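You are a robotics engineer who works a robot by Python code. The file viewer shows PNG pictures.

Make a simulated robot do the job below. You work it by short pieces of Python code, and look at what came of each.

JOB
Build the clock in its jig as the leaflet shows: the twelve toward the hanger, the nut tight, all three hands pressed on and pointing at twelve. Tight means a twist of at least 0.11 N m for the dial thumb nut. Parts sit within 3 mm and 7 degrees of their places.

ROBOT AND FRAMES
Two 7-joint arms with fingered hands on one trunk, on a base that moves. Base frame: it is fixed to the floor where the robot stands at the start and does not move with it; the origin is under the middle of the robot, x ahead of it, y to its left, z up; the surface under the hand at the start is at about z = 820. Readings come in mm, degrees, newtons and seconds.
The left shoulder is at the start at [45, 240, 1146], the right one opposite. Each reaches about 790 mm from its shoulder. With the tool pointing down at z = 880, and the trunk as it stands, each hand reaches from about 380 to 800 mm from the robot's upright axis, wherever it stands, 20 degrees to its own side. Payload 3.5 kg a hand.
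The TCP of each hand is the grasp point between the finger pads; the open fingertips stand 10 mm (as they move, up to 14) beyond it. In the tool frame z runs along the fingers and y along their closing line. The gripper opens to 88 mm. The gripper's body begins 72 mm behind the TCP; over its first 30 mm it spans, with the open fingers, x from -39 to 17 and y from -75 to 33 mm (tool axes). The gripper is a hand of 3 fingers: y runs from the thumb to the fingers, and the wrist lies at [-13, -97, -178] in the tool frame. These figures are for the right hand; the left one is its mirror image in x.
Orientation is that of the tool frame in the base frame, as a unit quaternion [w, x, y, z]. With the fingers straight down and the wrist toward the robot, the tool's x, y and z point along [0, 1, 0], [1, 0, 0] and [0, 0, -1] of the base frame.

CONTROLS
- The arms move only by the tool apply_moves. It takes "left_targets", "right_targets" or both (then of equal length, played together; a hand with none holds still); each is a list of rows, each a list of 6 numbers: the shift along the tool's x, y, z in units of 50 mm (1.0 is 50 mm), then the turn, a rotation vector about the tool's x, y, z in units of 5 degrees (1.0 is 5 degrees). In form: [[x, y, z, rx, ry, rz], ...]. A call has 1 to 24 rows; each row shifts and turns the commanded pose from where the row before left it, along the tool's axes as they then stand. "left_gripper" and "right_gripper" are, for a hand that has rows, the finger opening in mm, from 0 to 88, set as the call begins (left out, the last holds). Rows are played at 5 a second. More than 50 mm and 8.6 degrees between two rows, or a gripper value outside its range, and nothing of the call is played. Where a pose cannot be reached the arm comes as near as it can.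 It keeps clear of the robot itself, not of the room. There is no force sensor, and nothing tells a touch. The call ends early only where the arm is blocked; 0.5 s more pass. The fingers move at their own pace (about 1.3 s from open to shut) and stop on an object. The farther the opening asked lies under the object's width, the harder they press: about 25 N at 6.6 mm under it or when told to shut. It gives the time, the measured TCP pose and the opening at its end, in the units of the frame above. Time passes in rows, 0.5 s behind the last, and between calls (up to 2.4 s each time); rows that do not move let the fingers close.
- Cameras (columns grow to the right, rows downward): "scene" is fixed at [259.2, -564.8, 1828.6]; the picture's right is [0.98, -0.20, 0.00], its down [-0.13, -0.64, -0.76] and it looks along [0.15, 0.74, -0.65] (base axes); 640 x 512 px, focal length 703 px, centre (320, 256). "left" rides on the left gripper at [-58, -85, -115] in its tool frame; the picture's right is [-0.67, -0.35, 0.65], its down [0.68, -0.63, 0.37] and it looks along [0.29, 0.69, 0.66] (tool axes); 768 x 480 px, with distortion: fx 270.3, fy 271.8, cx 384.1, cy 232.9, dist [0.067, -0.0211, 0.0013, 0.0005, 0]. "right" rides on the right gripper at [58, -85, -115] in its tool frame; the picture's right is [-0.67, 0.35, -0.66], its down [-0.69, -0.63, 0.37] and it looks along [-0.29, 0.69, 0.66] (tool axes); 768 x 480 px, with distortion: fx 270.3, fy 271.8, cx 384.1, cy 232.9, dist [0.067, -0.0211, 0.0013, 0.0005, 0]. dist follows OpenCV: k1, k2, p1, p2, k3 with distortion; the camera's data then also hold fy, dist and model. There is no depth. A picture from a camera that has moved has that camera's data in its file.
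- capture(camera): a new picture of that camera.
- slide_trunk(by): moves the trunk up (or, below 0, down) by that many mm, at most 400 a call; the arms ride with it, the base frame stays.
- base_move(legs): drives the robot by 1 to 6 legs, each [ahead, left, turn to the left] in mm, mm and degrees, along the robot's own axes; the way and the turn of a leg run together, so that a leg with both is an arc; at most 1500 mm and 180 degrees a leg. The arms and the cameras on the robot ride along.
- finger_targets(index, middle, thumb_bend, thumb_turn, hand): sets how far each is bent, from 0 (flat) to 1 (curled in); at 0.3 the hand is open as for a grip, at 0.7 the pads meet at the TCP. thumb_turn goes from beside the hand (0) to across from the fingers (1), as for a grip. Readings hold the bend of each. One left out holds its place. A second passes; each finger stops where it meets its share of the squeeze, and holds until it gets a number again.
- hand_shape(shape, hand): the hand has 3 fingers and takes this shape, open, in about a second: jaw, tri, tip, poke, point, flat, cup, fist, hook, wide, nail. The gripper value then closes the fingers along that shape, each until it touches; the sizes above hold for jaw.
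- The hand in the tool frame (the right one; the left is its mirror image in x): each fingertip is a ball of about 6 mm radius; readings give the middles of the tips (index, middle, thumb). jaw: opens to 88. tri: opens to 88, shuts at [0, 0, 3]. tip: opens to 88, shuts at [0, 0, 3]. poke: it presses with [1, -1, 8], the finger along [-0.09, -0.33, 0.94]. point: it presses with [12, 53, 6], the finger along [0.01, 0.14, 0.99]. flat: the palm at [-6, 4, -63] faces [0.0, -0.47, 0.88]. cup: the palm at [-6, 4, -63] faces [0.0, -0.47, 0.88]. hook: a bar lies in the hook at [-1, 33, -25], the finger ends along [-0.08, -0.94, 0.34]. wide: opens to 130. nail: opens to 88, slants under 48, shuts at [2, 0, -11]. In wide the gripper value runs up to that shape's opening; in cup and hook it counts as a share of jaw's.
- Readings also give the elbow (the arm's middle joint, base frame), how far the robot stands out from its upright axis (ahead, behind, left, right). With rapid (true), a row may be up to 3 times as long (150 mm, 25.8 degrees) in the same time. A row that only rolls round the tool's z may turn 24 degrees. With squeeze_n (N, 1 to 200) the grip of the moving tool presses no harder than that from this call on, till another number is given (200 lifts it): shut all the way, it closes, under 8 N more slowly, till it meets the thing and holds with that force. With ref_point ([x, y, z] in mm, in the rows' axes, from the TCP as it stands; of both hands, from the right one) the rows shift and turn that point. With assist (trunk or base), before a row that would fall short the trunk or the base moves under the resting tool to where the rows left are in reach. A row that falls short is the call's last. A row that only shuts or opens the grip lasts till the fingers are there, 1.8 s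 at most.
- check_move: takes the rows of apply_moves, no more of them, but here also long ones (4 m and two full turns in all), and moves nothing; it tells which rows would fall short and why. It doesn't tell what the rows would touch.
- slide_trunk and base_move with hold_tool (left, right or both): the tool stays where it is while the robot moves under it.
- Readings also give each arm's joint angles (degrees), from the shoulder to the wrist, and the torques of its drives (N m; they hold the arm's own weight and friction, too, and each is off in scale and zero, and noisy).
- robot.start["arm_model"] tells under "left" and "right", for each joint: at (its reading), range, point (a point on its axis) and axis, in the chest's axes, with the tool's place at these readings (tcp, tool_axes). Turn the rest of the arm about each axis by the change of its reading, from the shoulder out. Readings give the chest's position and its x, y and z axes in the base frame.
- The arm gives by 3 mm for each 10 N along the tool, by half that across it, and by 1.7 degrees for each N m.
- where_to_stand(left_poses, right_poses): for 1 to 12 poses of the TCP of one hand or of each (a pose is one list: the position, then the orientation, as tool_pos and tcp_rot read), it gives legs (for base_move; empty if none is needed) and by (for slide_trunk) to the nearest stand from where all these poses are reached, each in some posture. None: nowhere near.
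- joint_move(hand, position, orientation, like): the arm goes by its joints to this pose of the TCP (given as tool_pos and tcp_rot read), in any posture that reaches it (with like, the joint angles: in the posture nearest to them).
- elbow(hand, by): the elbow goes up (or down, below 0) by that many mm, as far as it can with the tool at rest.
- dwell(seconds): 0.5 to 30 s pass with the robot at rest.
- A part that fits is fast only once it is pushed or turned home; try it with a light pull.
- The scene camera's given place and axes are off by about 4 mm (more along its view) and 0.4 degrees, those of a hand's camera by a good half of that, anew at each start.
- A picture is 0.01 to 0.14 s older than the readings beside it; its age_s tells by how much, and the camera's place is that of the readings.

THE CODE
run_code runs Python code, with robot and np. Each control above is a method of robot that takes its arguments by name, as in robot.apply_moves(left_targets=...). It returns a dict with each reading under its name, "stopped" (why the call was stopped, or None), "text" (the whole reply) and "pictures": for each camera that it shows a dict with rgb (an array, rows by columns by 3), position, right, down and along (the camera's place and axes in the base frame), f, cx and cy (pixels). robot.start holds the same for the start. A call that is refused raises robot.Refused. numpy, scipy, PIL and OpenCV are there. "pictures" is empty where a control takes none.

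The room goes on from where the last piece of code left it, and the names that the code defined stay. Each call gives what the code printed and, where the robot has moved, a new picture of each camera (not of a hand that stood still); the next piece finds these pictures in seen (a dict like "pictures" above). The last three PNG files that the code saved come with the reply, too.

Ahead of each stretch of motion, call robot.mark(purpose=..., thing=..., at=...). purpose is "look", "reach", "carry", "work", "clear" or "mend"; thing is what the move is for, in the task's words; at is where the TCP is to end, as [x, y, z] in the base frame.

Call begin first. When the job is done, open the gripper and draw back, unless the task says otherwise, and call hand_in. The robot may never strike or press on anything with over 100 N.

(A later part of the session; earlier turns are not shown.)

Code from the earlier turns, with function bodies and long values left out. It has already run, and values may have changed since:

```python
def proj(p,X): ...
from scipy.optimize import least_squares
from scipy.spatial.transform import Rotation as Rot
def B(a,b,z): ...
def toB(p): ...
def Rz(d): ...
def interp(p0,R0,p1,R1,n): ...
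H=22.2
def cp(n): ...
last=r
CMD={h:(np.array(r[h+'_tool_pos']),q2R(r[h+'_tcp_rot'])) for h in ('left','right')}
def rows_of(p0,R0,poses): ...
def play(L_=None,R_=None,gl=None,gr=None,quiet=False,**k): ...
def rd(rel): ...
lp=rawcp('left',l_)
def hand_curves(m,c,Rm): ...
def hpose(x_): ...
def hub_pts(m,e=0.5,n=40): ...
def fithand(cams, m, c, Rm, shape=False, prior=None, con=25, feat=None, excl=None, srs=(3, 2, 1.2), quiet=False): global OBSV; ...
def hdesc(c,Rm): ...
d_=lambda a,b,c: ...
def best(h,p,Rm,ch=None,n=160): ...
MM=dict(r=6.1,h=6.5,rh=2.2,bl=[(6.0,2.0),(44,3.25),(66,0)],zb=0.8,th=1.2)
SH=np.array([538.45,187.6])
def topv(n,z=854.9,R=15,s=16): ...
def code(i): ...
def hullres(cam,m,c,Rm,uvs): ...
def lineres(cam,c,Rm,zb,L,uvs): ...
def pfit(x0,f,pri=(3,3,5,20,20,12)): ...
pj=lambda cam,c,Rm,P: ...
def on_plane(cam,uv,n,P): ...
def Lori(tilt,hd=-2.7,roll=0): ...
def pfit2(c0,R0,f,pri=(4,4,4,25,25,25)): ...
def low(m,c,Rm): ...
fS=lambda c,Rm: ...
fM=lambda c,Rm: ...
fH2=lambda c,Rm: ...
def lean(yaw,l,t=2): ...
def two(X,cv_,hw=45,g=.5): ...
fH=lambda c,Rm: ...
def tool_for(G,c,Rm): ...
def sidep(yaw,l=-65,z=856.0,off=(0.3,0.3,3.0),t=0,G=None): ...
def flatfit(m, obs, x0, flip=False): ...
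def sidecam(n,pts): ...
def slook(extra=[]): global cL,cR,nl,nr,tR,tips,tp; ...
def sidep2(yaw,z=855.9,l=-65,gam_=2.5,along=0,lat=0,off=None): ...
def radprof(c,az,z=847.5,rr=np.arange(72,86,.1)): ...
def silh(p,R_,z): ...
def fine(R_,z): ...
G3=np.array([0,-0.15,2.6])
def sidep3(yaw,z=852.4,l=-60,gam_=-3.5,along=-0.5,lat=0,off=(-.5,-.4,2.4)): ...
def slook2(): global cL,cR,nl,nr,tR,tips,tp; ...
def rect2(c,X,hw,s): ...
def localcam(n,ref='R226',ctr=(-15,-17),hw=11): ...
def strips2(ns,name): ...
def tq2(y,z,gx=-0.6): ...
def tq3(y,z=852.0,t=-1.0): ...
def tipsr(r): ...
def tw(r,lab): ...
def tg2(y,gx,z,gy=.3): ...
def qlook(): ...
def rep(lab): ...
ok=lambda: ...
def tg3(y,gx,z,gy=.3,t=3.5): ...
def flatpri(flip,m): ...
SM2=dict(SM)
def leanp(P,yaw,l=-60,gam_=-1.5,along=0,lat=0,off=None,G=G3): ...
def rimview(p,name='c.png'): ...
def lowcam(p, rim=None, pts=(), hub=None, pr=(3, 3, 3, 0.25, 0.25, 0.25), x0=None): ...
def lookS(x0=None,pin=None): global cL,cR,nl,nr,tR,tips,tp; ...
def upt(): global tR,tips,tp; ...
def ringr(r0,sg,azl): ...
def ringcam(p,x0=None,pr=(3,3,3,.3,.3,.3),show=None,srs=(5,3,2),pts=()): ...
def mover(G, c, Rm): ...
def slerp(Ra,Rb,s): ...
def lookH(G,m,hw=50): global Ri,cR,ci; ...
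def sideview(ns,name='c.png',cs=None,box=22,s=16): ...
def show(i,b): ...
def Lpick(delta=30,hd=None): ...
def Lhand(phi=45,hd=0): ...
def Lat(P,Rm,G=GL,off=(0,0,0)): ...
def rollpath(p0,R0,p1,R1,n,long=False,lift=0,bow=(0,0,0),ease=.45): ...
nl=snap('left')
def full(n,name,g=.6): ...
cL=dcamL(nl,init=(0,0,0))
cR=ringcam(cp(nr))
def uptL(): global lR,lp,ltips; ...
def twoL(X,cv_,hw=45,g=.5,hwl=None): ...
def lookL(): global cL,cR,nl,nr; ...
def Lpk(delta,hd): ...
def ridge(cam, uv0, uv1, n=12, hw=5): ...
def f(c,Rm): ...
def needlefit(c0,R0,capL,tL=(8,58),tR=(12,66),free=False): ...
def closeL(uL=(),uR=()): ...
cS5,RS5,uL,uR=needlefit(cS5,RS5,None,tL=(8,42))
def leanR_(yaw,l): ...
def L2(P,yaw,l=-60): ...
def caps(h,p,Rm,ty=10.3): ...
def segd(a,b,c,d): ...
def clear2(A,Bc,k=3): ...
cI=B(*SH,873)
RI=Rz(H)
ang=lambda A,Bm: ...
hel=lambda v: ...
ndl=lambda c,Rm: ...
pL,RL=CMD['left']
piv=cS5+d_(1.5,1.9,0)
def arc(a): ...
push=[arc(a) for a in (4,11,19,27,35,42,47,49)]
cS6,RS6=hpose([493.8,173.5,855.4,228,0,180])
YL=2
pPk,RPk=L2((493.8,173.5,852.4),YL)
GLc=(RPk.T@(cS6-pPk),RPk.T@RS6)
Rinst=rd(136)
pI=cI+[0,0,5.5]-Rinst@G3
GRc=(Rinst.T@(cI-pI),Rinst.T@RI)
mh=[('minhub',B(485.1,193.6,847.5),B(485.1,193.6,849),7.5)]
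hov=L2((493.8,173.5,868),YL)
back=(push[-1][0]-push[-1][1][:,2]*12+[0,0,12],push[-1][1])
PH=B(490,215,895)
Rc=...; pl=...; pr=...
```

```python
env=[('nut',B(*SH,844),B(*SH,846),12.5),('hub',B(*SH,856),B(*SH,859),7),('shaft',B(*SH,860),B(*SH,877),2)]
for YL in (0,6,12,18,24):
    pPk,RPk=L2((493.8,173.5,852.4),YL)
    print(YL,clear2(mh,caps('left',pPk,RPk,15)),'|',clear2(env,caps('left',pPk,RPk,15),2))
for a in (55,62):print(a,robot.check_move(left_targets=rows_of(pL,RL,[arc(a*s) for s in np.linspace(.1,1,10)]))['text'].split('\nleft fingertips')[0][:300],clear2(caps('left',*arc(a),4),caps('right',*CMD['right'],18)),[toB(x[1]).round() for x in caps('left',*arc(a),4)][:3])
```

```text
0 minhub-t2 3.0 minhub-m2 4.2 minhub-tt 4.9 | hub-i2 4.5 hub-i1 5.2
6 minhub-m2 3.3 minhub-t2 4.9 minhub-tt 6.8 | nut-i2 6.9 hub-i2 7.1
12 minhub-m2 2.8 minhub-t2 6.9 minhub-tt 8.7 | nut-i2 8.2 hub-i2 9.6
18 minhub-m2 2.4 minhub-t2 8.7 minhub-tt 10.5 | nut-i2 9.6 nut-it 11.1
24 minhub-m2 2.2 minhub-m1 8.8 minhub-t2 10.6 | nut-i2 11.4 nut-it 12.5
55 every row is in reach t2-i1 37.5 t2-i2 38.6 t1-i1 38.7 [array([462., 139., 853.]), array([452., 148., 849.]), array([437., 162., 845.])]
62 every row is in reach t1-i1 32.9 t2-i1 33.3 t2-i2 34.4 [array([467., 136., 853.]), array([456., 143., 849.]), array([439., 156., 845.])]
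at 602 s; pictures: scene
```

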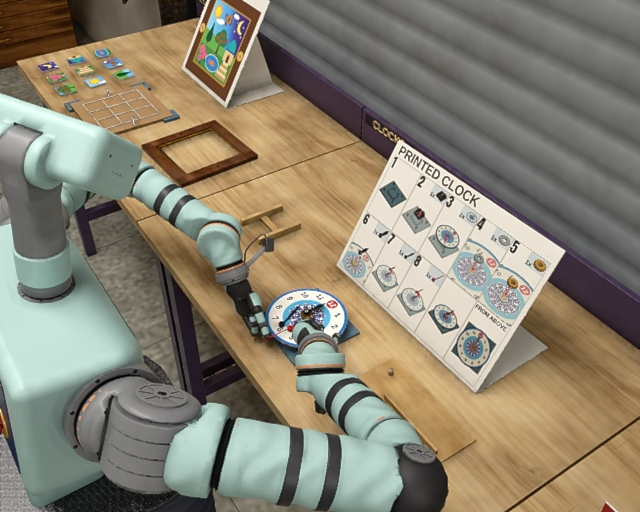

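```python
push=[arc(a) for a in (4,11,19,27,35,43,50,54)]
YL=6;hov=L2((493.8,174,866),YL);hov=(hov[0]+d_(0,1,2),hov[1])
back=[(push[-1][0]-push[-1][1][:,2]*s+[0,0,z],push[-1][1]) for s,z in ((5,1),(11,10))]
roll,an,_=rollpath(*back[-1],*hov,17,False,lift=20,bow=(-6,6,0),ease=.3)
print(an,np.linalg.norm(np.array(rows_of(*back[-1],roll))[:,3:],axis=1).max()*5)
cS6,RS6=hpose([493.8,173.5,855.4,233,0,180])
def dialclear(A):
    o=[]
    for n,a,b,r in A:
        P_=np.array([toB(x) for x in np.linspace(a,b,15)]);dr=np.clip(np.hypot(*(P_[:,:2]-SH).T)-80,0,None);dz=np.clip(abs(P_[:,2]-845.6)-1.9,0,None)
        o.append((min(np.hypot(dr,dz).min(),(P_[:,2]-820.4).min() if P_[:,0].max()>380 else 99)-r,n))
    return '%s %.1f'%min(o)[::-1]
for p_,R_ in push[3::2]+back+roll[::2]:
    A=caps('left',p_-d_(1,1.5,2),R_,16 if R_ is not push[-1][1] else 8)
    print(toB(p_).round(),dialclear(A),'|',clear2(env+mh+ndl(cS6,RS6)+[('cap',cS6-[0,0,3],cS6-[0,0,4],7.5)],A,1),'|',clear2(A,caps('right',*CMD['right'],18),1))
print(robot.check_move(left_targets=rows_of(pL,RL,push[1::2]+back+roll))['text'][:200])
```

```text
114.3775921064879 7.733815611189769
[448. 161. 857.] i1 2.7 | needle-tt 20.5 | tt-i1 47.5
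[454. 148. 857.] i1 2.7 | needle-tt 11.3 | t2-i1 36.8
[460. 141. 857.] it 6.3 | needle-tt 1.1 | t2-i1 36.1
[457. 144. 860.] it 8.1 | needle-it 5.3 | t2-i1 38.2
[452. 148. 870.] it 14.3 | needle-it 10.6 | tt-i1 36.8
[453. 150. 873.] it 10.0 | needle-it 12.1 | tt-i1 29.5
[456. 155. 879.] i2 7.3 | needle-it 13.1 | tt-i1 28.7
[459. 160. 885.] i1 7.7 | needle-it 15.5 | tt-i1 29.4
[463. 165. 889.] i1 13.2 | minhub-i2 13.7 | tt-i1 31.5
[468. 169. 890.] i1 20.0 | minhub-i2 12.6 | tt-i1 34.0
[475. 173. 887.] m1 21.2 | cap-it 11.5 | tt-i1 36.4
[481. 175. 882.] it 20.3 | cap-it 8.1 | tt-i1 39.5
[488. 176. 875.] it 16.3 | cap-it 6.3 | tt-i1 44.2
[494. 177. 869.] it 12.3 | cap-it 6.7 | it-i2 49.4
every row is in reach
left fingertips at the last pose, as now bent (base frame): [[394.0, 349.0, 870.0], [367.0, 385.0, 885.0], [386.0, 345.0, 868.0]]
at 602 s; pictures: scene
```

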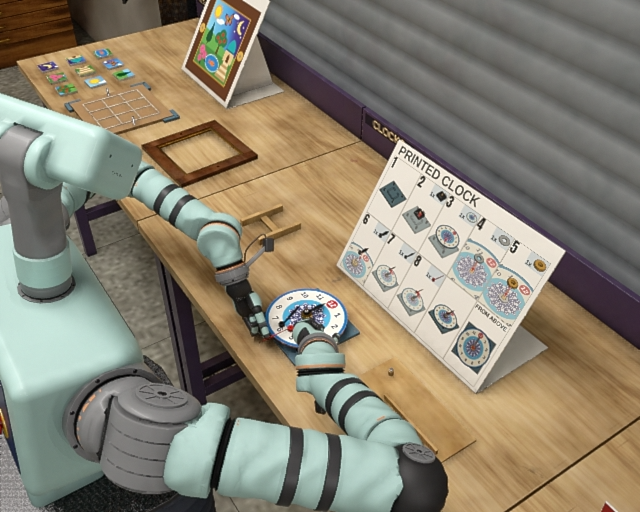

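```python
robot.mark(purpose='mend',thing='second hand (swing its needle aside, to pinch the cap)',at=list(back[-1][0]))
play(L_=push+back)
lookL()
twoL(cS6+RS6[:,0]*25,hand_curves(SM2,cS6,RS6)+hand_curves(MM,*Fminute),hw=80)
```

```text
t 606.2 chest [24.0, 125.6, 1149.7]
left [360.7 304.3 870.1] B [448.94 145.46 870.1 ] err [-1.99 -3.26  0.03] rot err [ 0.02 -0.02 -0.29] w 8.3 
   q [94.3, 45.2, -113.2, 136.2, 36.7, -70.2, -59.8] el [205.4, 573.8, 1165.5] tips [[-1.5, 9.3, 3.4], [6.9, -3.0, -38.9], [-0.4, -9.8, 1.7]]
L233 dial at [537.33 185.54 847.86] [-0.06 -0.2   0.14] n 17 rms 0.35
ringcam [ 1.99  0.97 -0.47 -0.42 -0.03 -0.04] n 163 mad 0.33 sd [1.05 0.58 0.42]
L idx [452.61 146.92 858.97] thumb [454.5  143.87 877.84] GL [453.02 144.61 868.12] cmd-true [1.04 1.48 1.25] [[-1.5, 9.3, 3.4], [6.9, -3.0, -38.9], [-0.4, -9.8, 1.7]] 8.3
at 606 s; pictures: scene, left, a.png, b.png
```

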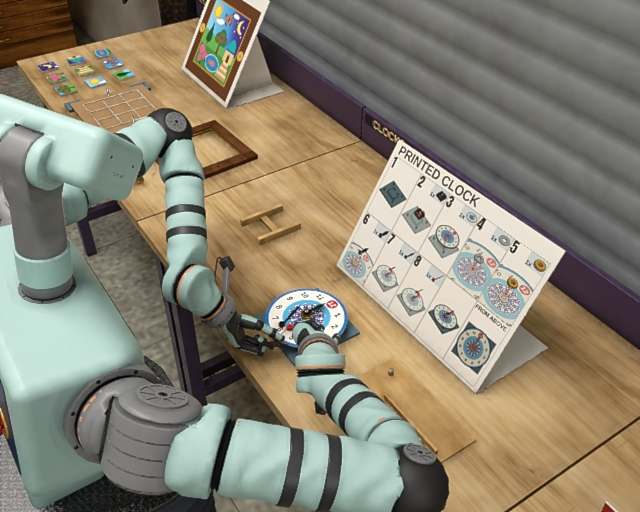

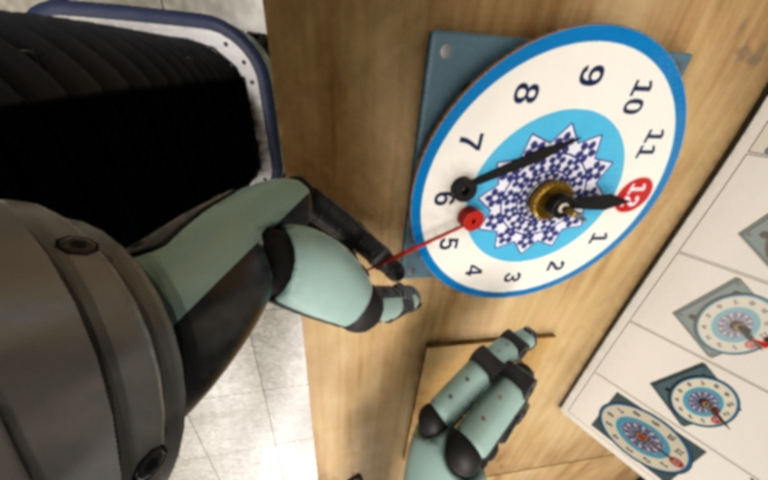

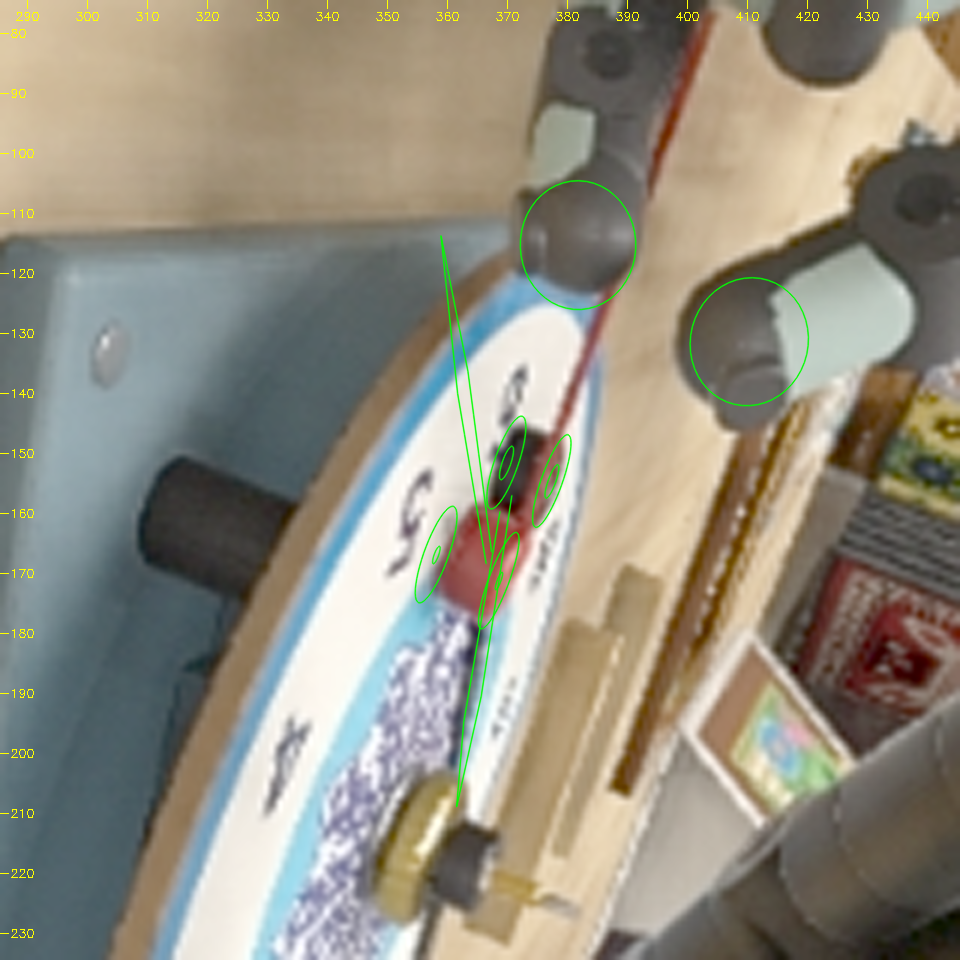

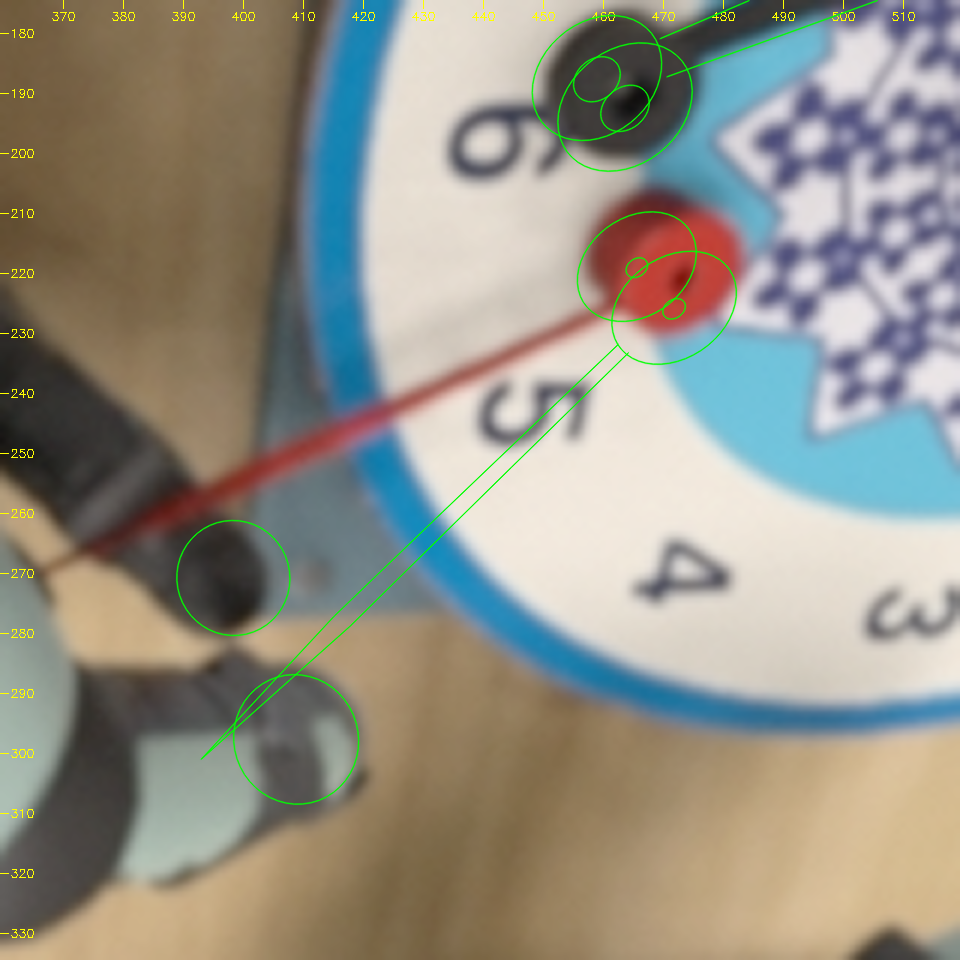

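```python
uL=ridge(cL,(400,256),(455,229),8);uR=np.array([(403,79),(395.5,101),(385.5,126),(379.5,144)])
def f(c,Rm):
    return np.r_[(pj(cL,c,Rm,[0,0,0])-[473.2,221])/.5,lineres(cL,c,Rm,.9,62,uL)/.4,lineres(cL,c,Rm,.9,64,np.array([(370,268.5)]))/.6,lineres(cR,c,Rm,.9,62,uR)/.5,hullres(cL,SM2,c,Rm,[(457.3,218),(468,206),(483.3,218),(470,230.6)])/.7]
cS7,RS7=pfit2(*hpose([494,175,856,205,-10,180]),f,pri=(8,8,8,25,25,25))
for t in (45,50,55,60,68):print(t,(lR.T@(cS7+RS7@[t,0,.9]-lp)).round(1),toB(cS7+RS7@[t,0,.9]).round(1))
hp=hub_pts(SM2,n=72)@RS7.T+cS7;print('lowest',toB(hp[np.argmin(hp[:,2])]))
twoL(cS7+RS7[:,0]*30,hand_curves(SM2,cS7,RS7),hw=80);print(last['left_bend'])
```

```text
foot [493.7  177.08 856.09] heading -157.5 blade rise 7.1 axis [-0.09 -0.11 -0.99] 
  sd [0.5 0.3 0.5 3.6 3.8 1. ] res [ 1.  -0.1 -0.3  0.2 -0.   0.1  0.   0.  -0.  -0.   0.2 -0.2  0.8 -0.9  0.2 -0.8  0.1  0.3 -0. ]
45 [-11.4   9.8  -5.1] [452.4 159.9 860.7]
50 [-7.1  9.9 -7.6] [447.8 158.  861.4]
55 [ -2.7   9.9 -10. ] [443.2 156.1 862. ]
60 [  1.6   9.9 -12.5] [438.6 154.2 862.6]
68 [  8.6   9.9 -16.4] [431.3 151.2 863.6]
lowest [496.33 180.56 847.01]
[0.67, 0.93, 0.67, 1.0]
at 606 s; pictures: a.png, b.png
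```

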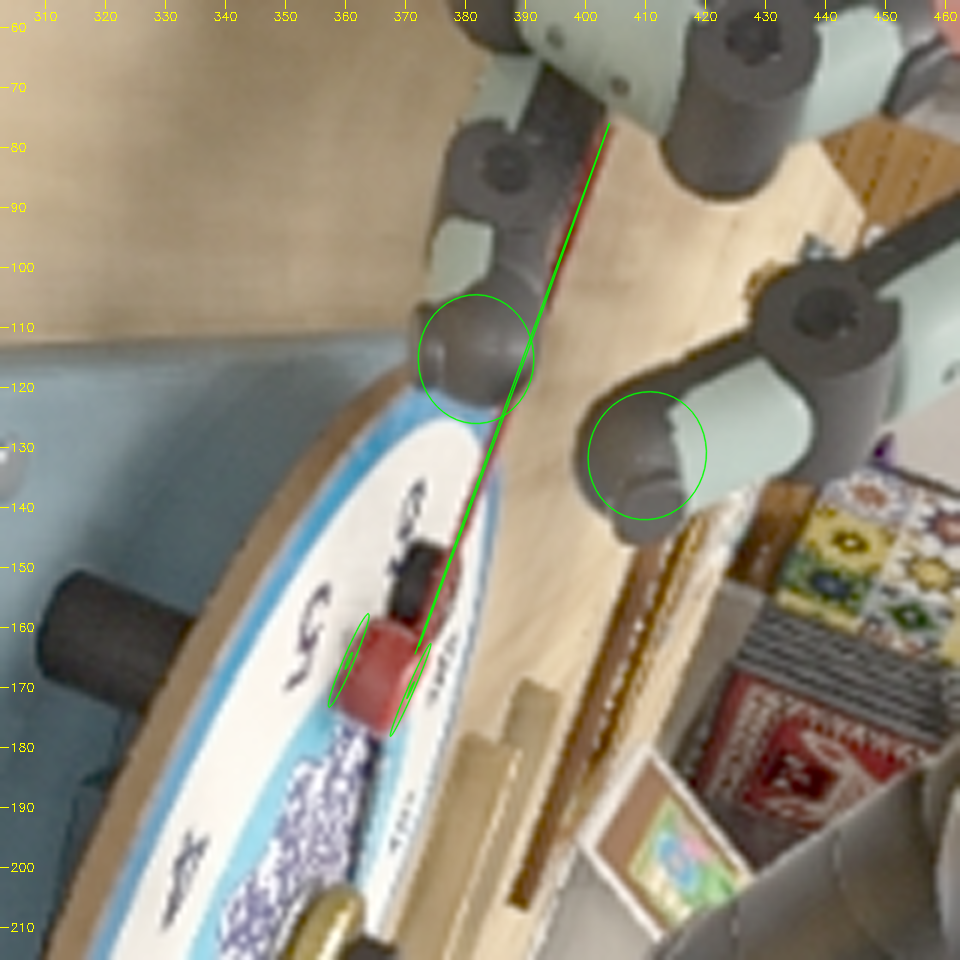

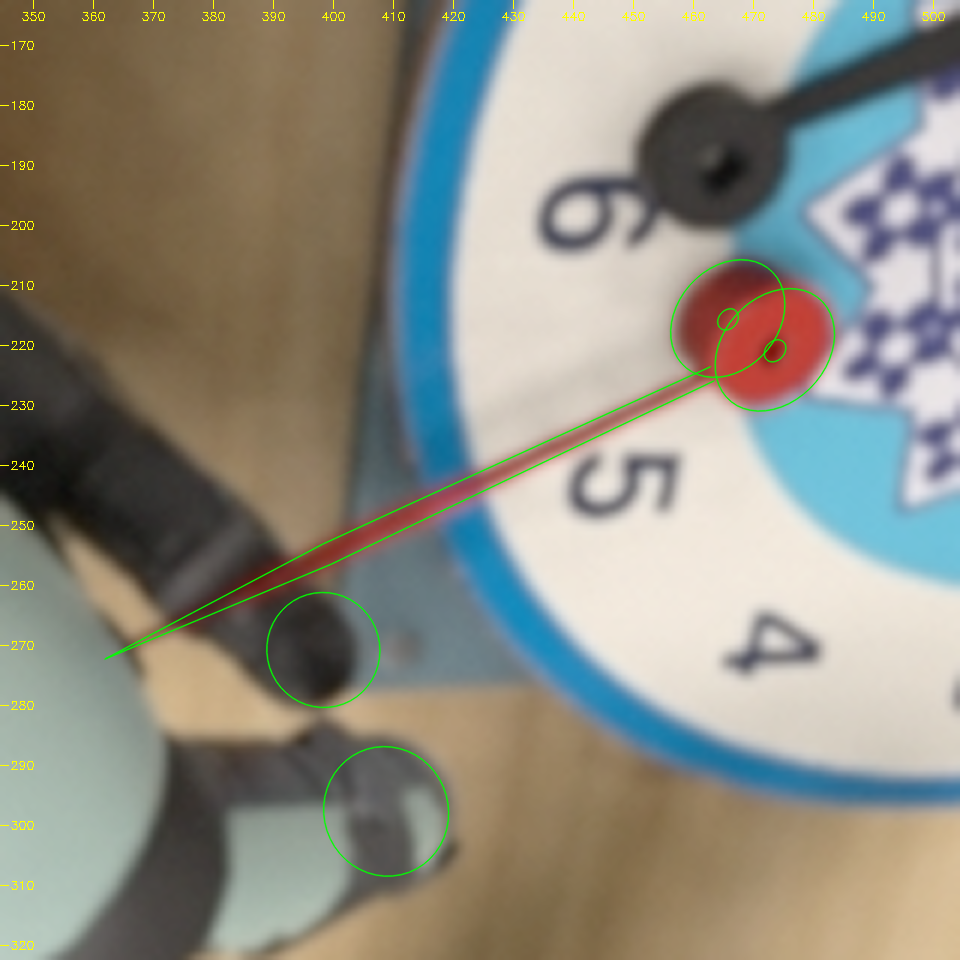

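```python
pL,RL=CMD['left'];zh=RL[:,2].copy();zh[2]=0;zh/=np.linalg.norm(zh)
c0=np.array([493.9,177.2]);at=lambda a:d_(*(55*np.array([np.cos(np.radians(a)),np.sin(np.radians(a))])),0)
ps=[(pL+at(a)-at(202.5)+[0,0,dz],RL) for a,dz in ((206,0),(213,0),(221,-.5),(229,-1.5),(235,-3),(238,-6),(238.5,-9.5),(238.5,-12))]
pe=ps[-1][0];ps+=[(pe-zh*s+[0,0,dz],RL) for s,dz in ((7,-.3),(16,0),(23,1),(26,7))]
for p_,R_ in ps[3:]:
    A=caps('left',p_-d_(1,1.5,1.25),R_,9.5);print(toB(p_).round(),dialclear(A),clear2(A,caps('right',*CMD['right'],18),1),toB(A[0][1]).round())
t=robot.check_move(left_targets=rows_of(pL,RL,ps))['text'];print(t[:200])
for l in (-55,-60):
  for YL in (6,12,18):
    pPk,RPk=L2((493.9,177.2,852.6),YL,l)
    print(l,YL,clear2(mh,caps('left',pPk,RPk,15)),'|',clear2(env,caps('left',pPk,RPk,15),2))
if t.startswith('every'):
    robot.mark(purpose='mend',thing='second hand (swing its needle aside, to pinch the cap)',at=list(ps[-1][0]))
    play(L_=ps);lookL()
    cS6,RS6=hpose([493.9,177.2,855.4,238,0,180])
    twoL(cS6+RS6[:,0]*25,hand_curves(SM2,cS6,RS6)+hand_curves(MM,*Fminute),hw=80)
```

```text
[467. 127. 869.] i2 11.4 t2-i1 17.4 [466. 125. 857.]
[471. 124. 867.] i2 9.3 t1-i1 13.7 [471. 122. 856.]
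[474. 122. 864.] i2 7.7 t1-i1 12.6 [473. 120. 853.]
[474. 122. 861.] i2 7.5 t1-i1 14.1 [473. 120. 849.]
[474. 122. 858.] i2 7.5 t1-i1 15.5 [473. 120. 847.]
[469. 126. 858.] it 8.6 t1-i1 21.4 [468. 124. 847.]
[462. 132. 858.] i1 10.5 t1-i1 29.0 [461. 130. 847.]
[456. 136. 859.] i1 11.5 t2-i1 33.8 [455. 134. 848.]
[454. 138. 865.] it 14.6 t2-i1 32.0 [453. 136. 854.]
every row is in reach
left fingertips at the last pose, as now bent (base frame): [[368.0, 298.0, 855.0], [329.0, 301.0, 877.0], [371.0, 296.0, 873.0]]
-55 6 minhub-t2 3.4 minhub-tt 4.6 minhub-m2 7.5 | nut-i2 7.4 hub-i2 7.9
-55 12 minhub-t2 5.1 minhub-tt 6.2 minhub-m2 6.9 | nut-i2 8.6 nut-it 10.1
-55 18 minhub-m2 6.5 minhub-t2 6.7 minhub-tt 7.7 | nut-i2 10.2 nut-it 11.3
-60 6 minhub-t2 2.8 minhub-tt 4.2 minhub-m2 6.3 | nut-i2 7.0 hub-i2 8.0
-60 12 minhub-t2 4.5 minhub-m2 5.6 minhub-tt 5.8 | nut-i2 8.4 nut-it 9.9
-60 18 minhub-m2 5.2 minhub-t2 6.2 minhub-tt 7.4 | nut-i2 10.1 nut-it 11.3
t 609.0 chest [24.0, 125.6, 1149.7]
left [367.  297.4 865.2] B [452.16 136.69 865.2 ] err [-0.94 -1.86  0.13] rot err [ 0.11 -0.03 -0.42] w 8.3 
   q [93.9, 43.3, -112.6, 134.5, 37.4, -70.4, -59.7] el [212.8, 568.5, 1160.3] tips [[-1.5, 9.3, 3.4], [6.9, -3.0, -38.9], [-0.4, -9.8, 1.7]]
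L234 dial at [535.84 186.11 848.09] [-0.03 -0.18  0.25] n 16 rms 0.28
ringcam [ 1.81  0.84 -0.4  -0.4  -0.04 -0.04] n 161 mad 0.33 sd [1.04 0.57 0.42]
L idx [455.13 138.24 854.8 ] thumb [457.05 135.19 873.67] GL [455.55 135.92 863.95] cmd-true [0.23 0.51 0.41] [[-1.5, 9.3, 3.4], [6.9, -3.0, -38.9], [-0.4, -9.8, 1.7]] 8.3
at 609 s; pictures: scene, left, a.png, b.png
```

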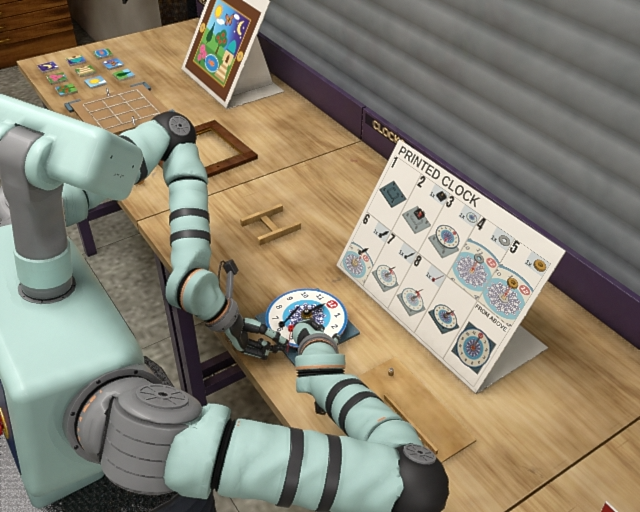

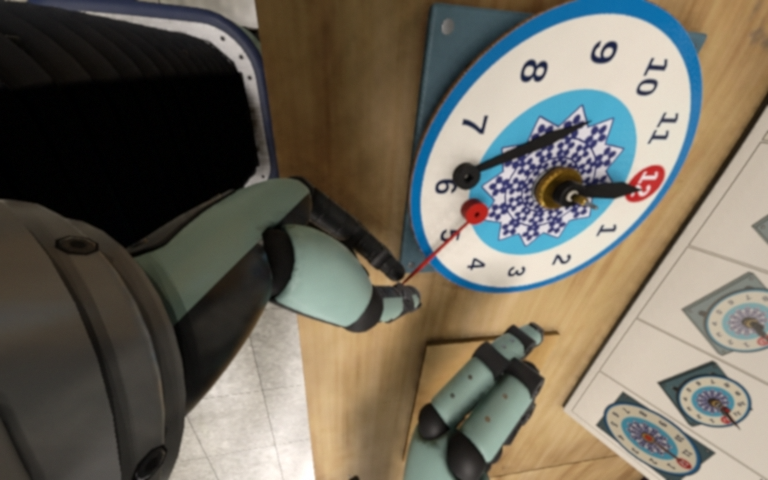

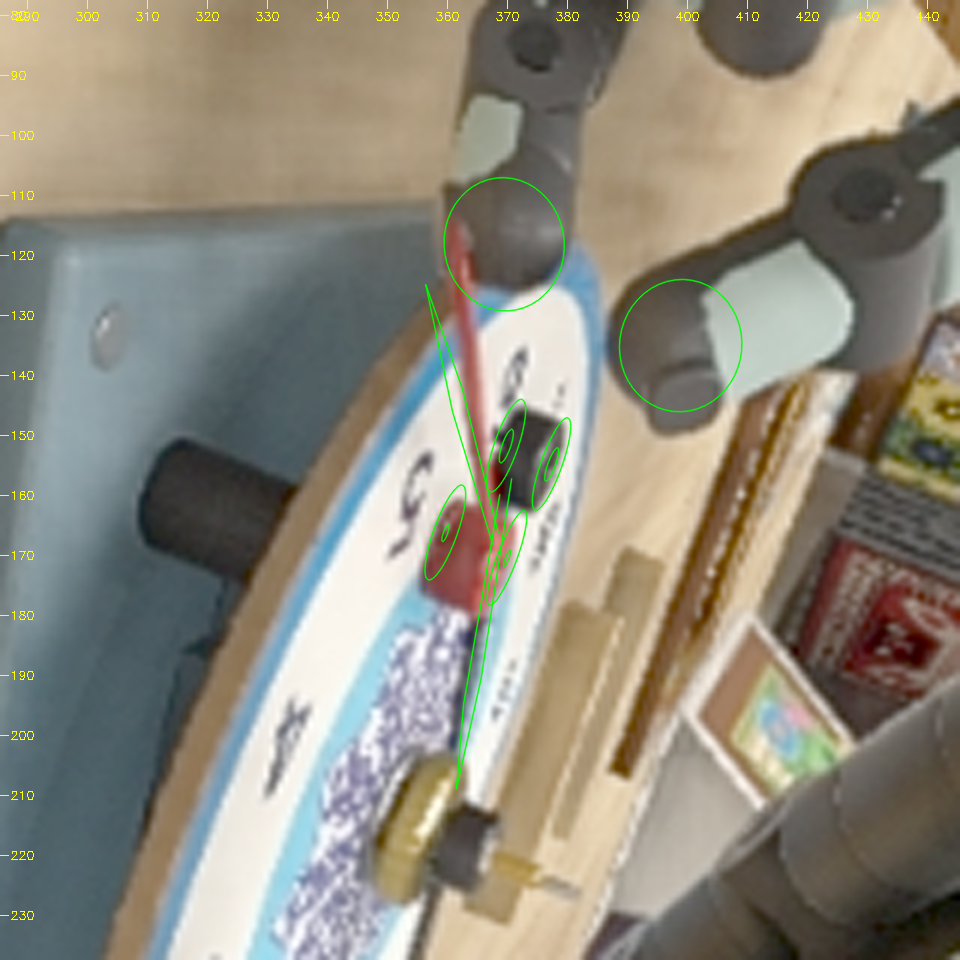

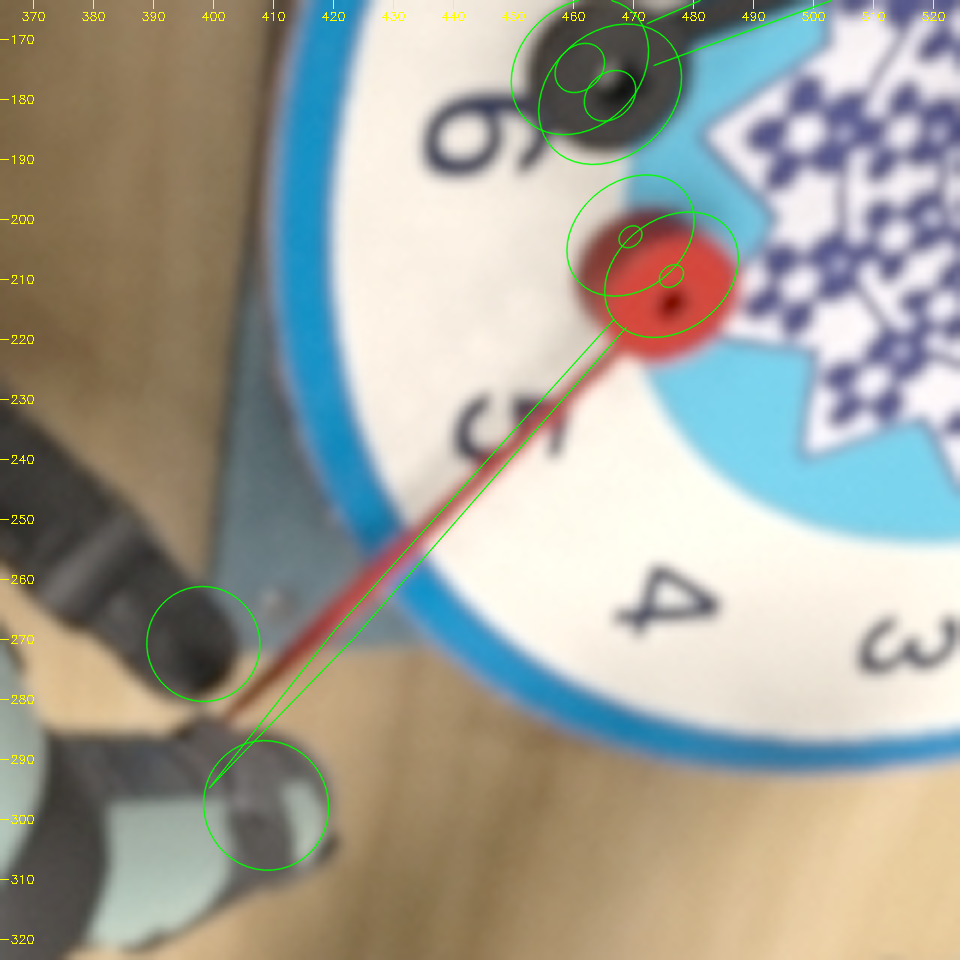

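```python
uL=ridge(cL,(406,280),(464,226),10)
def f(c,Rm):
    return np.r_[(pj(cL,c,Rm,[0,0,0])-[476.4,214])/.4,lineres(cL,c,Rm,.9,62,uL)/.5,lineres(cR,c,Rm,.9,62,np.array([(362,124),(364.5,146)]))/.7,(pj(cR,c,Rm,[68.5,0,.9])-[360.8,114])/1.,hullres(cL,SM2,c,Rm,[(460.5,211),(474,198),(488,212),(473,224.2)])/.7,hullres(cR,SM2,c,Rm,[(354.3,174),(359.5,161.5),(363,180)])/.7,np.degrees(Rm[2,:2])/.5]
SM2['h']=7.9
cS6,RS6=pfit2(*hpose([494,175,855.4,231,0,180]),f,pri=(8,8,8,25,25,25))
MM['h']=5.6
m_,cM,RM=fithand([cL],MM,*Fminute,prior=lambda c,Rm:np.r_[(toB(c)[2]-847.5)/.2,np.degrees(toB(Rm[:,2])[:2])/.7],con=20,srs=(3,2,1.2));print(hdesc(cM,RM))
twoL(cS6+RS6[:,0]*5+d_(0,8,0),hand_curves(SM2,cS6,RS6)+hand_curves(MM,cM,RM),hw=60)
capB=toB(cS6);YL=6
pL,RL=CMD['left'];hov=L2((*capB[:2],866),YL,-57);hov=(hov[0]+d_(.5,1,1),hov[1])
up=[(pL-zh*1.5+[0,0,6],RL),(pL-zh*1.5+[0,0,13],RL)]
roll,an,_=rollpath(*up[-1],*hov,17,False,lift=16,bow=(-6,10,0),ease=.3)
print(an,np.linalg.norm(np.array(rows_of(*up[-1],roll))[:,3:],axis=1).max()*5)
for p_,R_ in up+roll[::2]:
    A=caps('left',p_-d_(.5,1,1),R_,17)
    print(toB(p_).round(),dialclear(A),'|',clear2(env+mh+ndl(cS6,RS6)+[('cap',cS6-[0,0,3],cS6-[0,0,4],7.5)],A,1),'|',clear2(A,caps('right',*CMD['right'],18),1))
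print(robot.check_move(left_targets=rows_of(pL,RL,up+roll+[L2((*capB[:2],852.6),YL,-57)]))['text'][:200])
```

```text
foot [495.15 174.19 854.96] heading -128.7 blade rise 0.5 axis [-0.01 -0.01 -1.  ] 
  sd [0.3 0.2 0.4 0.4 0.5 0.4] res [ 1.2  0.5 -0.1  0.  -0.   0.  -0.1  0.1  0.1  0.1 -0.6 -0.3  0.2  0.6  0.  -0.2 -0.2  0.3  1.   0.6  0.8  0.5  0.1  1.1 -0.1]
n [42] rms 0.59 sd [0.7  0.64 0.2  0.72 0.68 0.42] 
foot [489.64 196.21 847.52] heading 22.2 blade rise 0.0 axis [-0.  0.  1.]
115.60413928079679 7.816750472029456
[453. 139. 871.] it 14.9 | needle-it 5.5 | tt-i1 23.8
[453. 139. 878.] it 17.7 | needle-it 6.5 | tt-i1 19.4
[454. 142. 880.] it 15.8 | needle-it 8.0 | tt-i1 19.6
[456. 149. 884.] i2 11.0 | needle-it 11.7 | tt-i1 21.4
[460. 157. 887.] i1 9.7 | needle-it 15.3 | tt-i1 24.8
[464. 164. 889.] i1 14.8 | minhub-i2 13.5 | tt-i1 29.1
[470. 169. 889.] i1 20.6 | minhub-i2 12.3 | tt-i1 33.0
[476. 173. 885.] m1 22.1 | cap-it 10.9 | tt-i1 36.2
[483. 175. 880.] it 19.5 | cap-it 8.0 | tt-i1 39.7
[490. 177. 874.] it 15.9 | cap-it 7.2 | tt-i1 44.5
[496. 177. 868.] it 12.3 | shaft-i2 8.3 | tt-i1 49.7
every row is in reach
left fingertips at the last pose, as now bent (base frame): [[400.0, 350.0, 853.0], [371.0, 379.0, 869.0], [383.0, 342.0, 852.0]]
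at 609 s; pictures: scene, a.png, b.png
```

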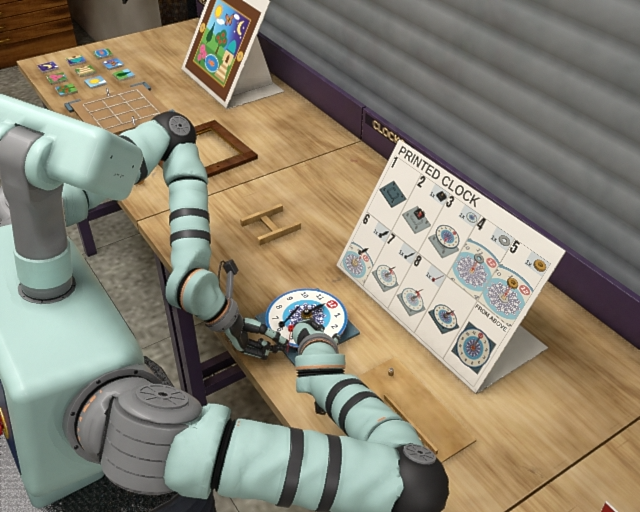

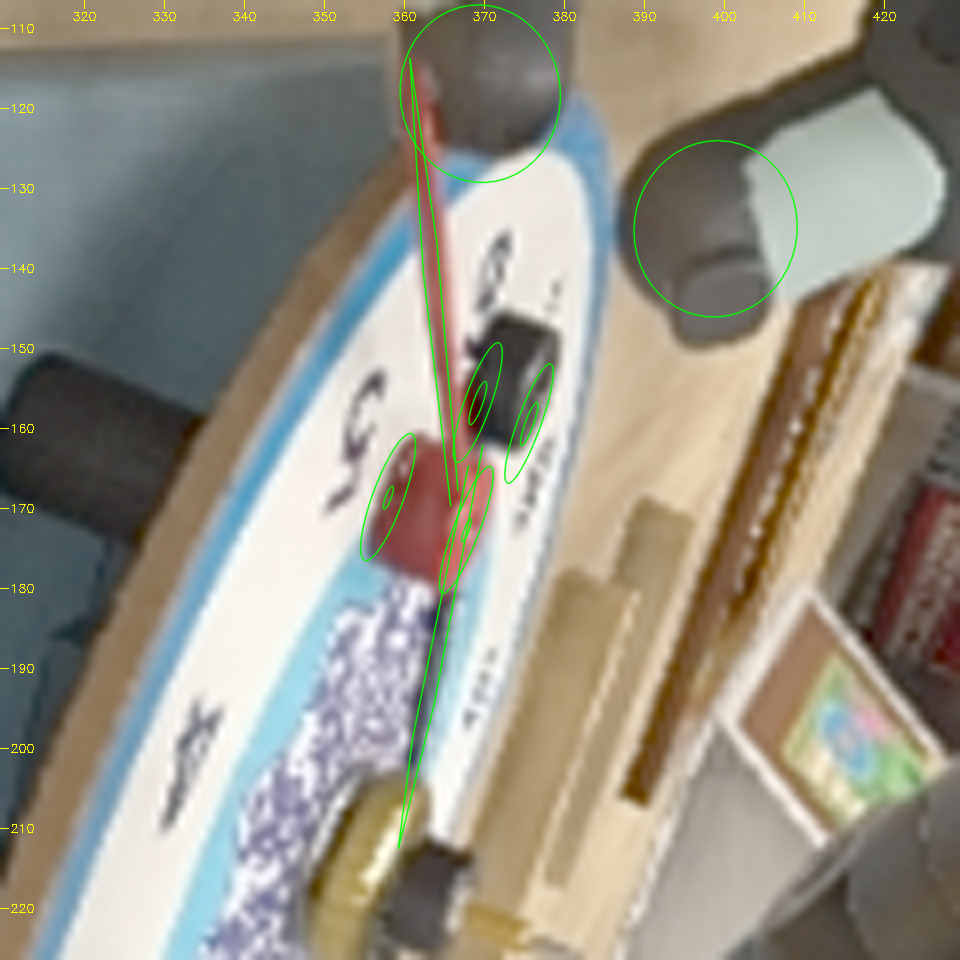

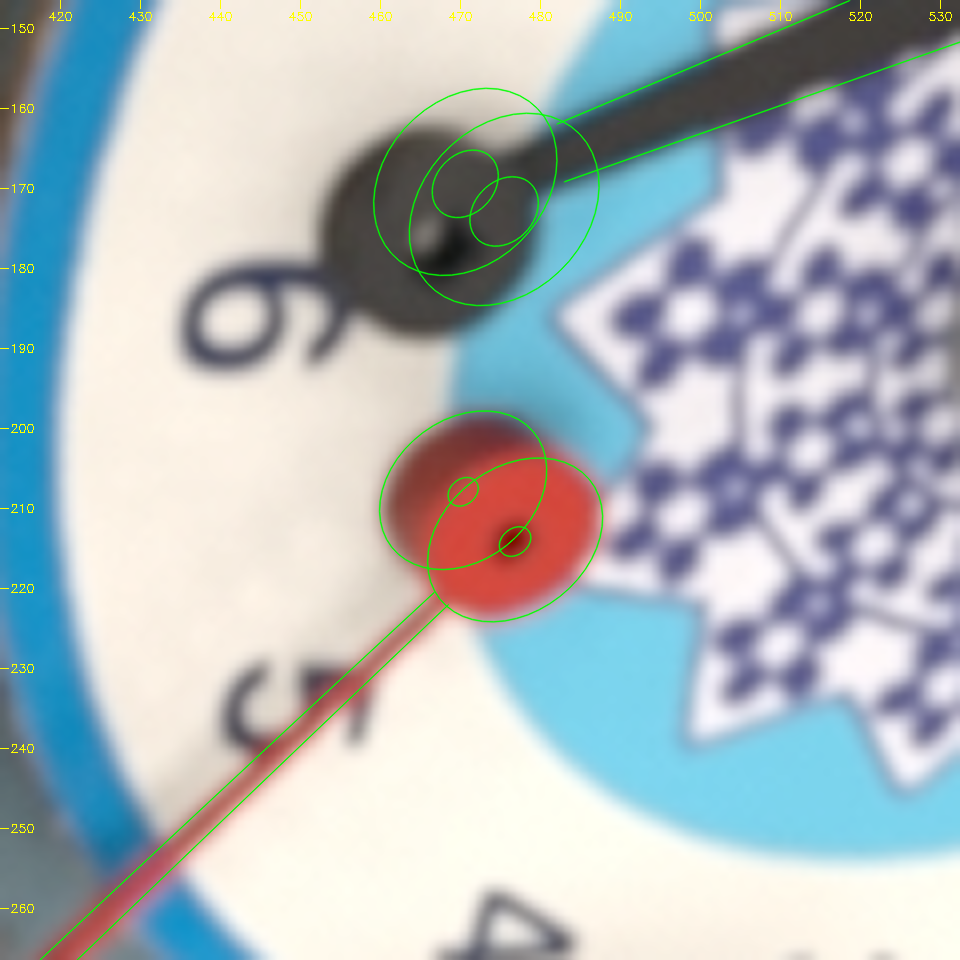

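```python
cM,RM=flatfit(MM,[(cL,(466.2,177.6),None),(cR,(376.5,155),None)],[485.2,193.7,23]);RM=hpose([0,0,0,22.6,0,0])[1];print(hdesc(cM,RM))
robot.mark(purpose='mend',thing='second hand (pinch its cap)',at=list(L2((*capB[:2],852.6),YL,-57)[0]))
play(L_=up+roll,gl=21)
GL=G3.copy();lookL()
twoL(cS6+d_(0,4,3),hand_curves(SM2,cS6,RS6)+hand_curves(MM,cM,RM),hw=55)
```

```text
[485.35 193.83  23.  ] [ 0.1  0.  -0.  -0.2]
foot [485.35 193.83 847.5 ] heading 22.6 blade rise 0.0 axis [0. 0. 1.]
t 613.2 chest [24.3, 126.4, 1149.7]
left [391.5 350.6 867. ] B [494.95 176.69 867.  ] err [-0.32 -0.87 -1.42] rot err [ 0.    0.1  -0.42] w 20.9 
   q [97.2, 53.4, -132.3, 124.1, -21.7, -59.6, -140.0] el [173.3, 603.7, 1186.4] tips [[0.0, 16.2, 3.2], [6.9, -3.0, -38.9], [0.4, -16.6, 1.2]]
L235 dial at [537.17 186.34 846.91] [ 0.56 -0.4   0.85] n 6 rms 0.22
ringcam [ 2.01  0.85 -0.76 -0.31 -0.   -0.04] n 166 mad 0.31 sd [1.05 0.56 0.39]
L idx [510.   176.58 866.34] thumb [477.16 175.86 867.46] GL [493.66 175.78 866.85] cmd-true [ 1.99 -0.59  0.15] [[0.0, 16.2, 3.2], [6.9, -3.0, -38.9], [0.4, -16.6, 1.2]] 20.9
at 613 s; pictures: scene, left, a.png, b.png
```

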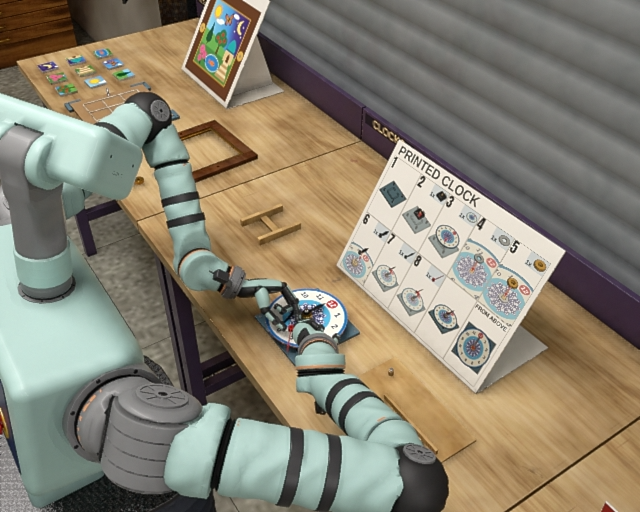

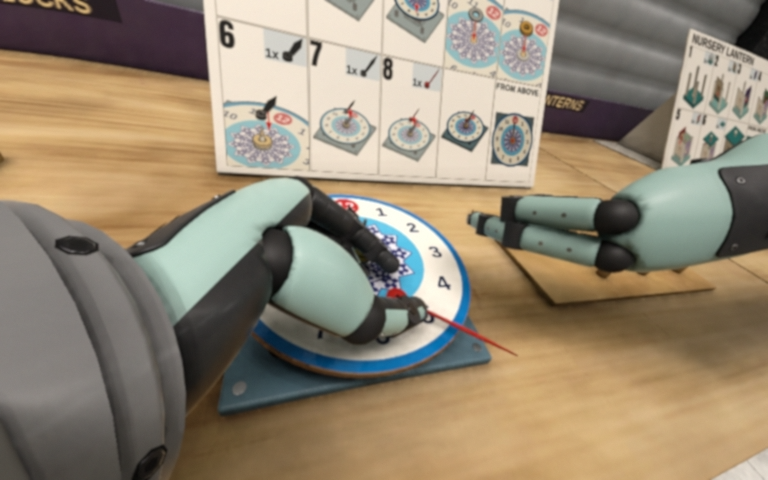

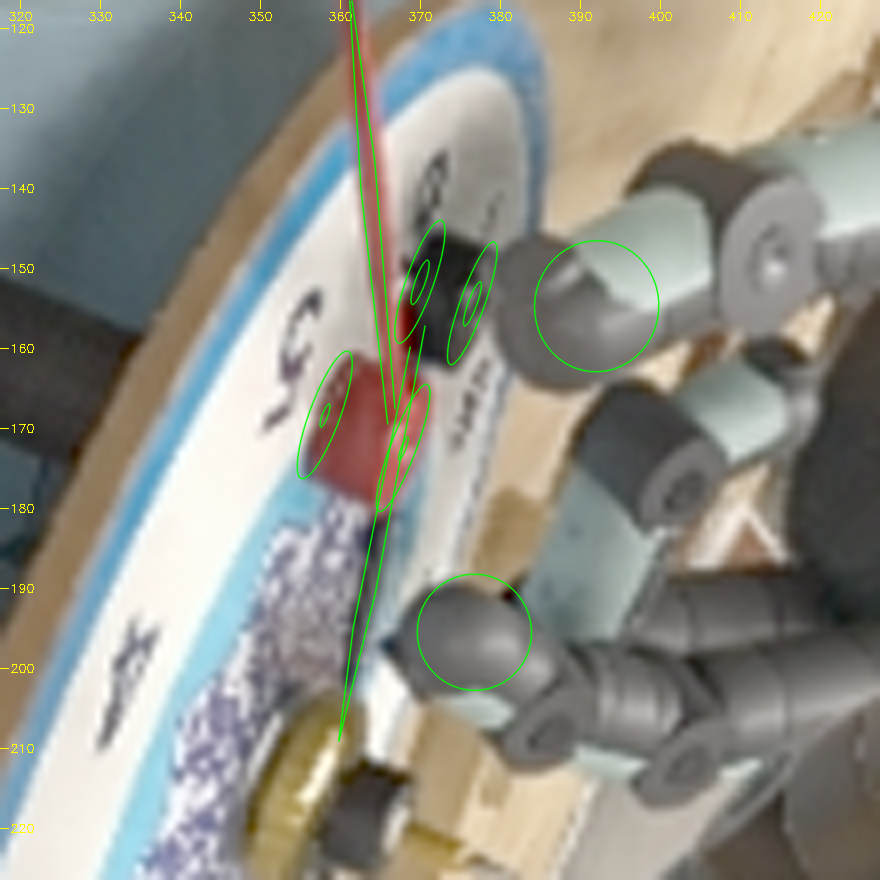

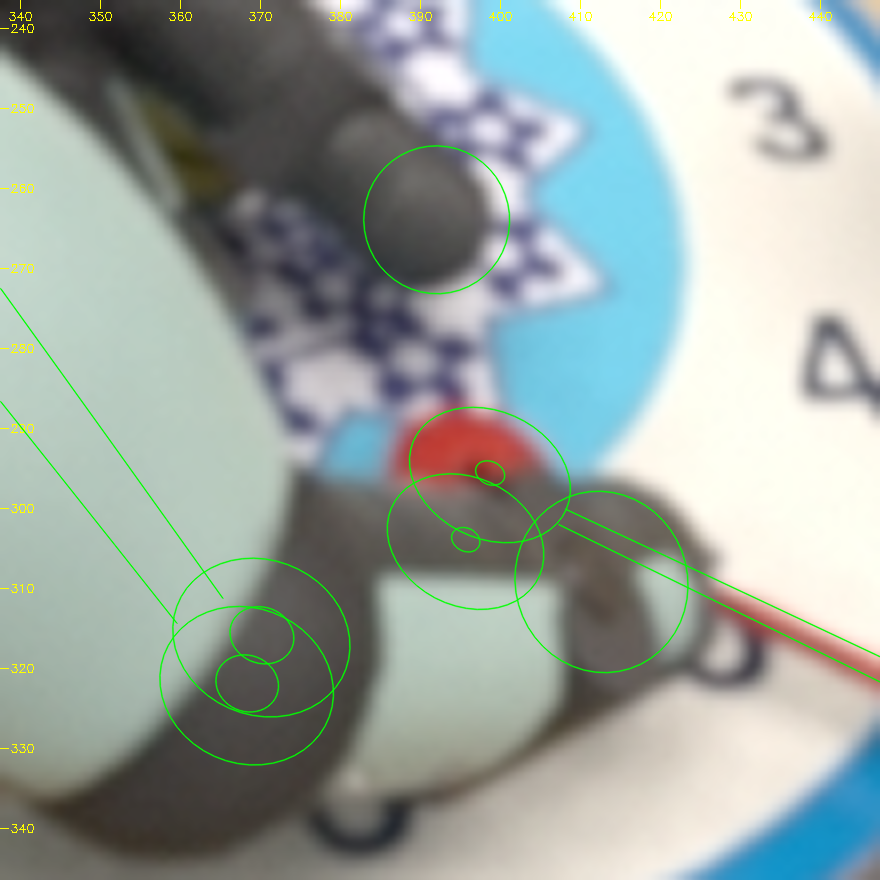

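```python
def tri2(obs):
    X0=lp.copy();s=least_squares(lambda X:np.concatenate([proj(c,X)[0]-uv for c,uv in obs]),X0);return s.x,s.fun
cL=ringcam(cp(nl),x0=(0,1,0,0,0,0),pts=[(cS6,np.array((397.3,296.2)))],show='c.png');uptL()
for nm,a,b in (('idx',(390.3,263.5),(375.5,196)),('thumb',(413.5,307),(388,156.5))):
    X,e=tri2([(cL,a),(cR,b)]);print(nm,toB(X),e.round(1),'tool',(lR.T@(X-lp)).round(1))
twoL(cS6+d_(0,4,3),hand_curves(SM2,cS6,RS6)+hand_curves(MM,cM,RM),hw=45)
```

```text
ringcam [ 2.78 -0.16  0.54  0.1   0.24 -0.23] n 208 mad 0.71 sd [0.3  0.67 0.6 ]
L idx [510.93 174.95 865.41] thumb [478.1  173.86 866.29] GL [494.6  173.97 865.8 ] cmd-true [1.05 1.22 1.2 ] [[0.0, 16.2, 3.2], [6.9, -3.0, -38.9], [0.4, -16.6, 1.2]] 20.9
idx [510.81 176.22 865.74] [-0.   0.3  0.2  0.3] tool [ 0.4 16.2  1.9]
thumb [479.1  172.88 865.92] [-0.   0.7  0.3  0.9] tool [  0.1 -15.7   2.3]
at 613 s; pictures: c.png, a.png, b.png
```

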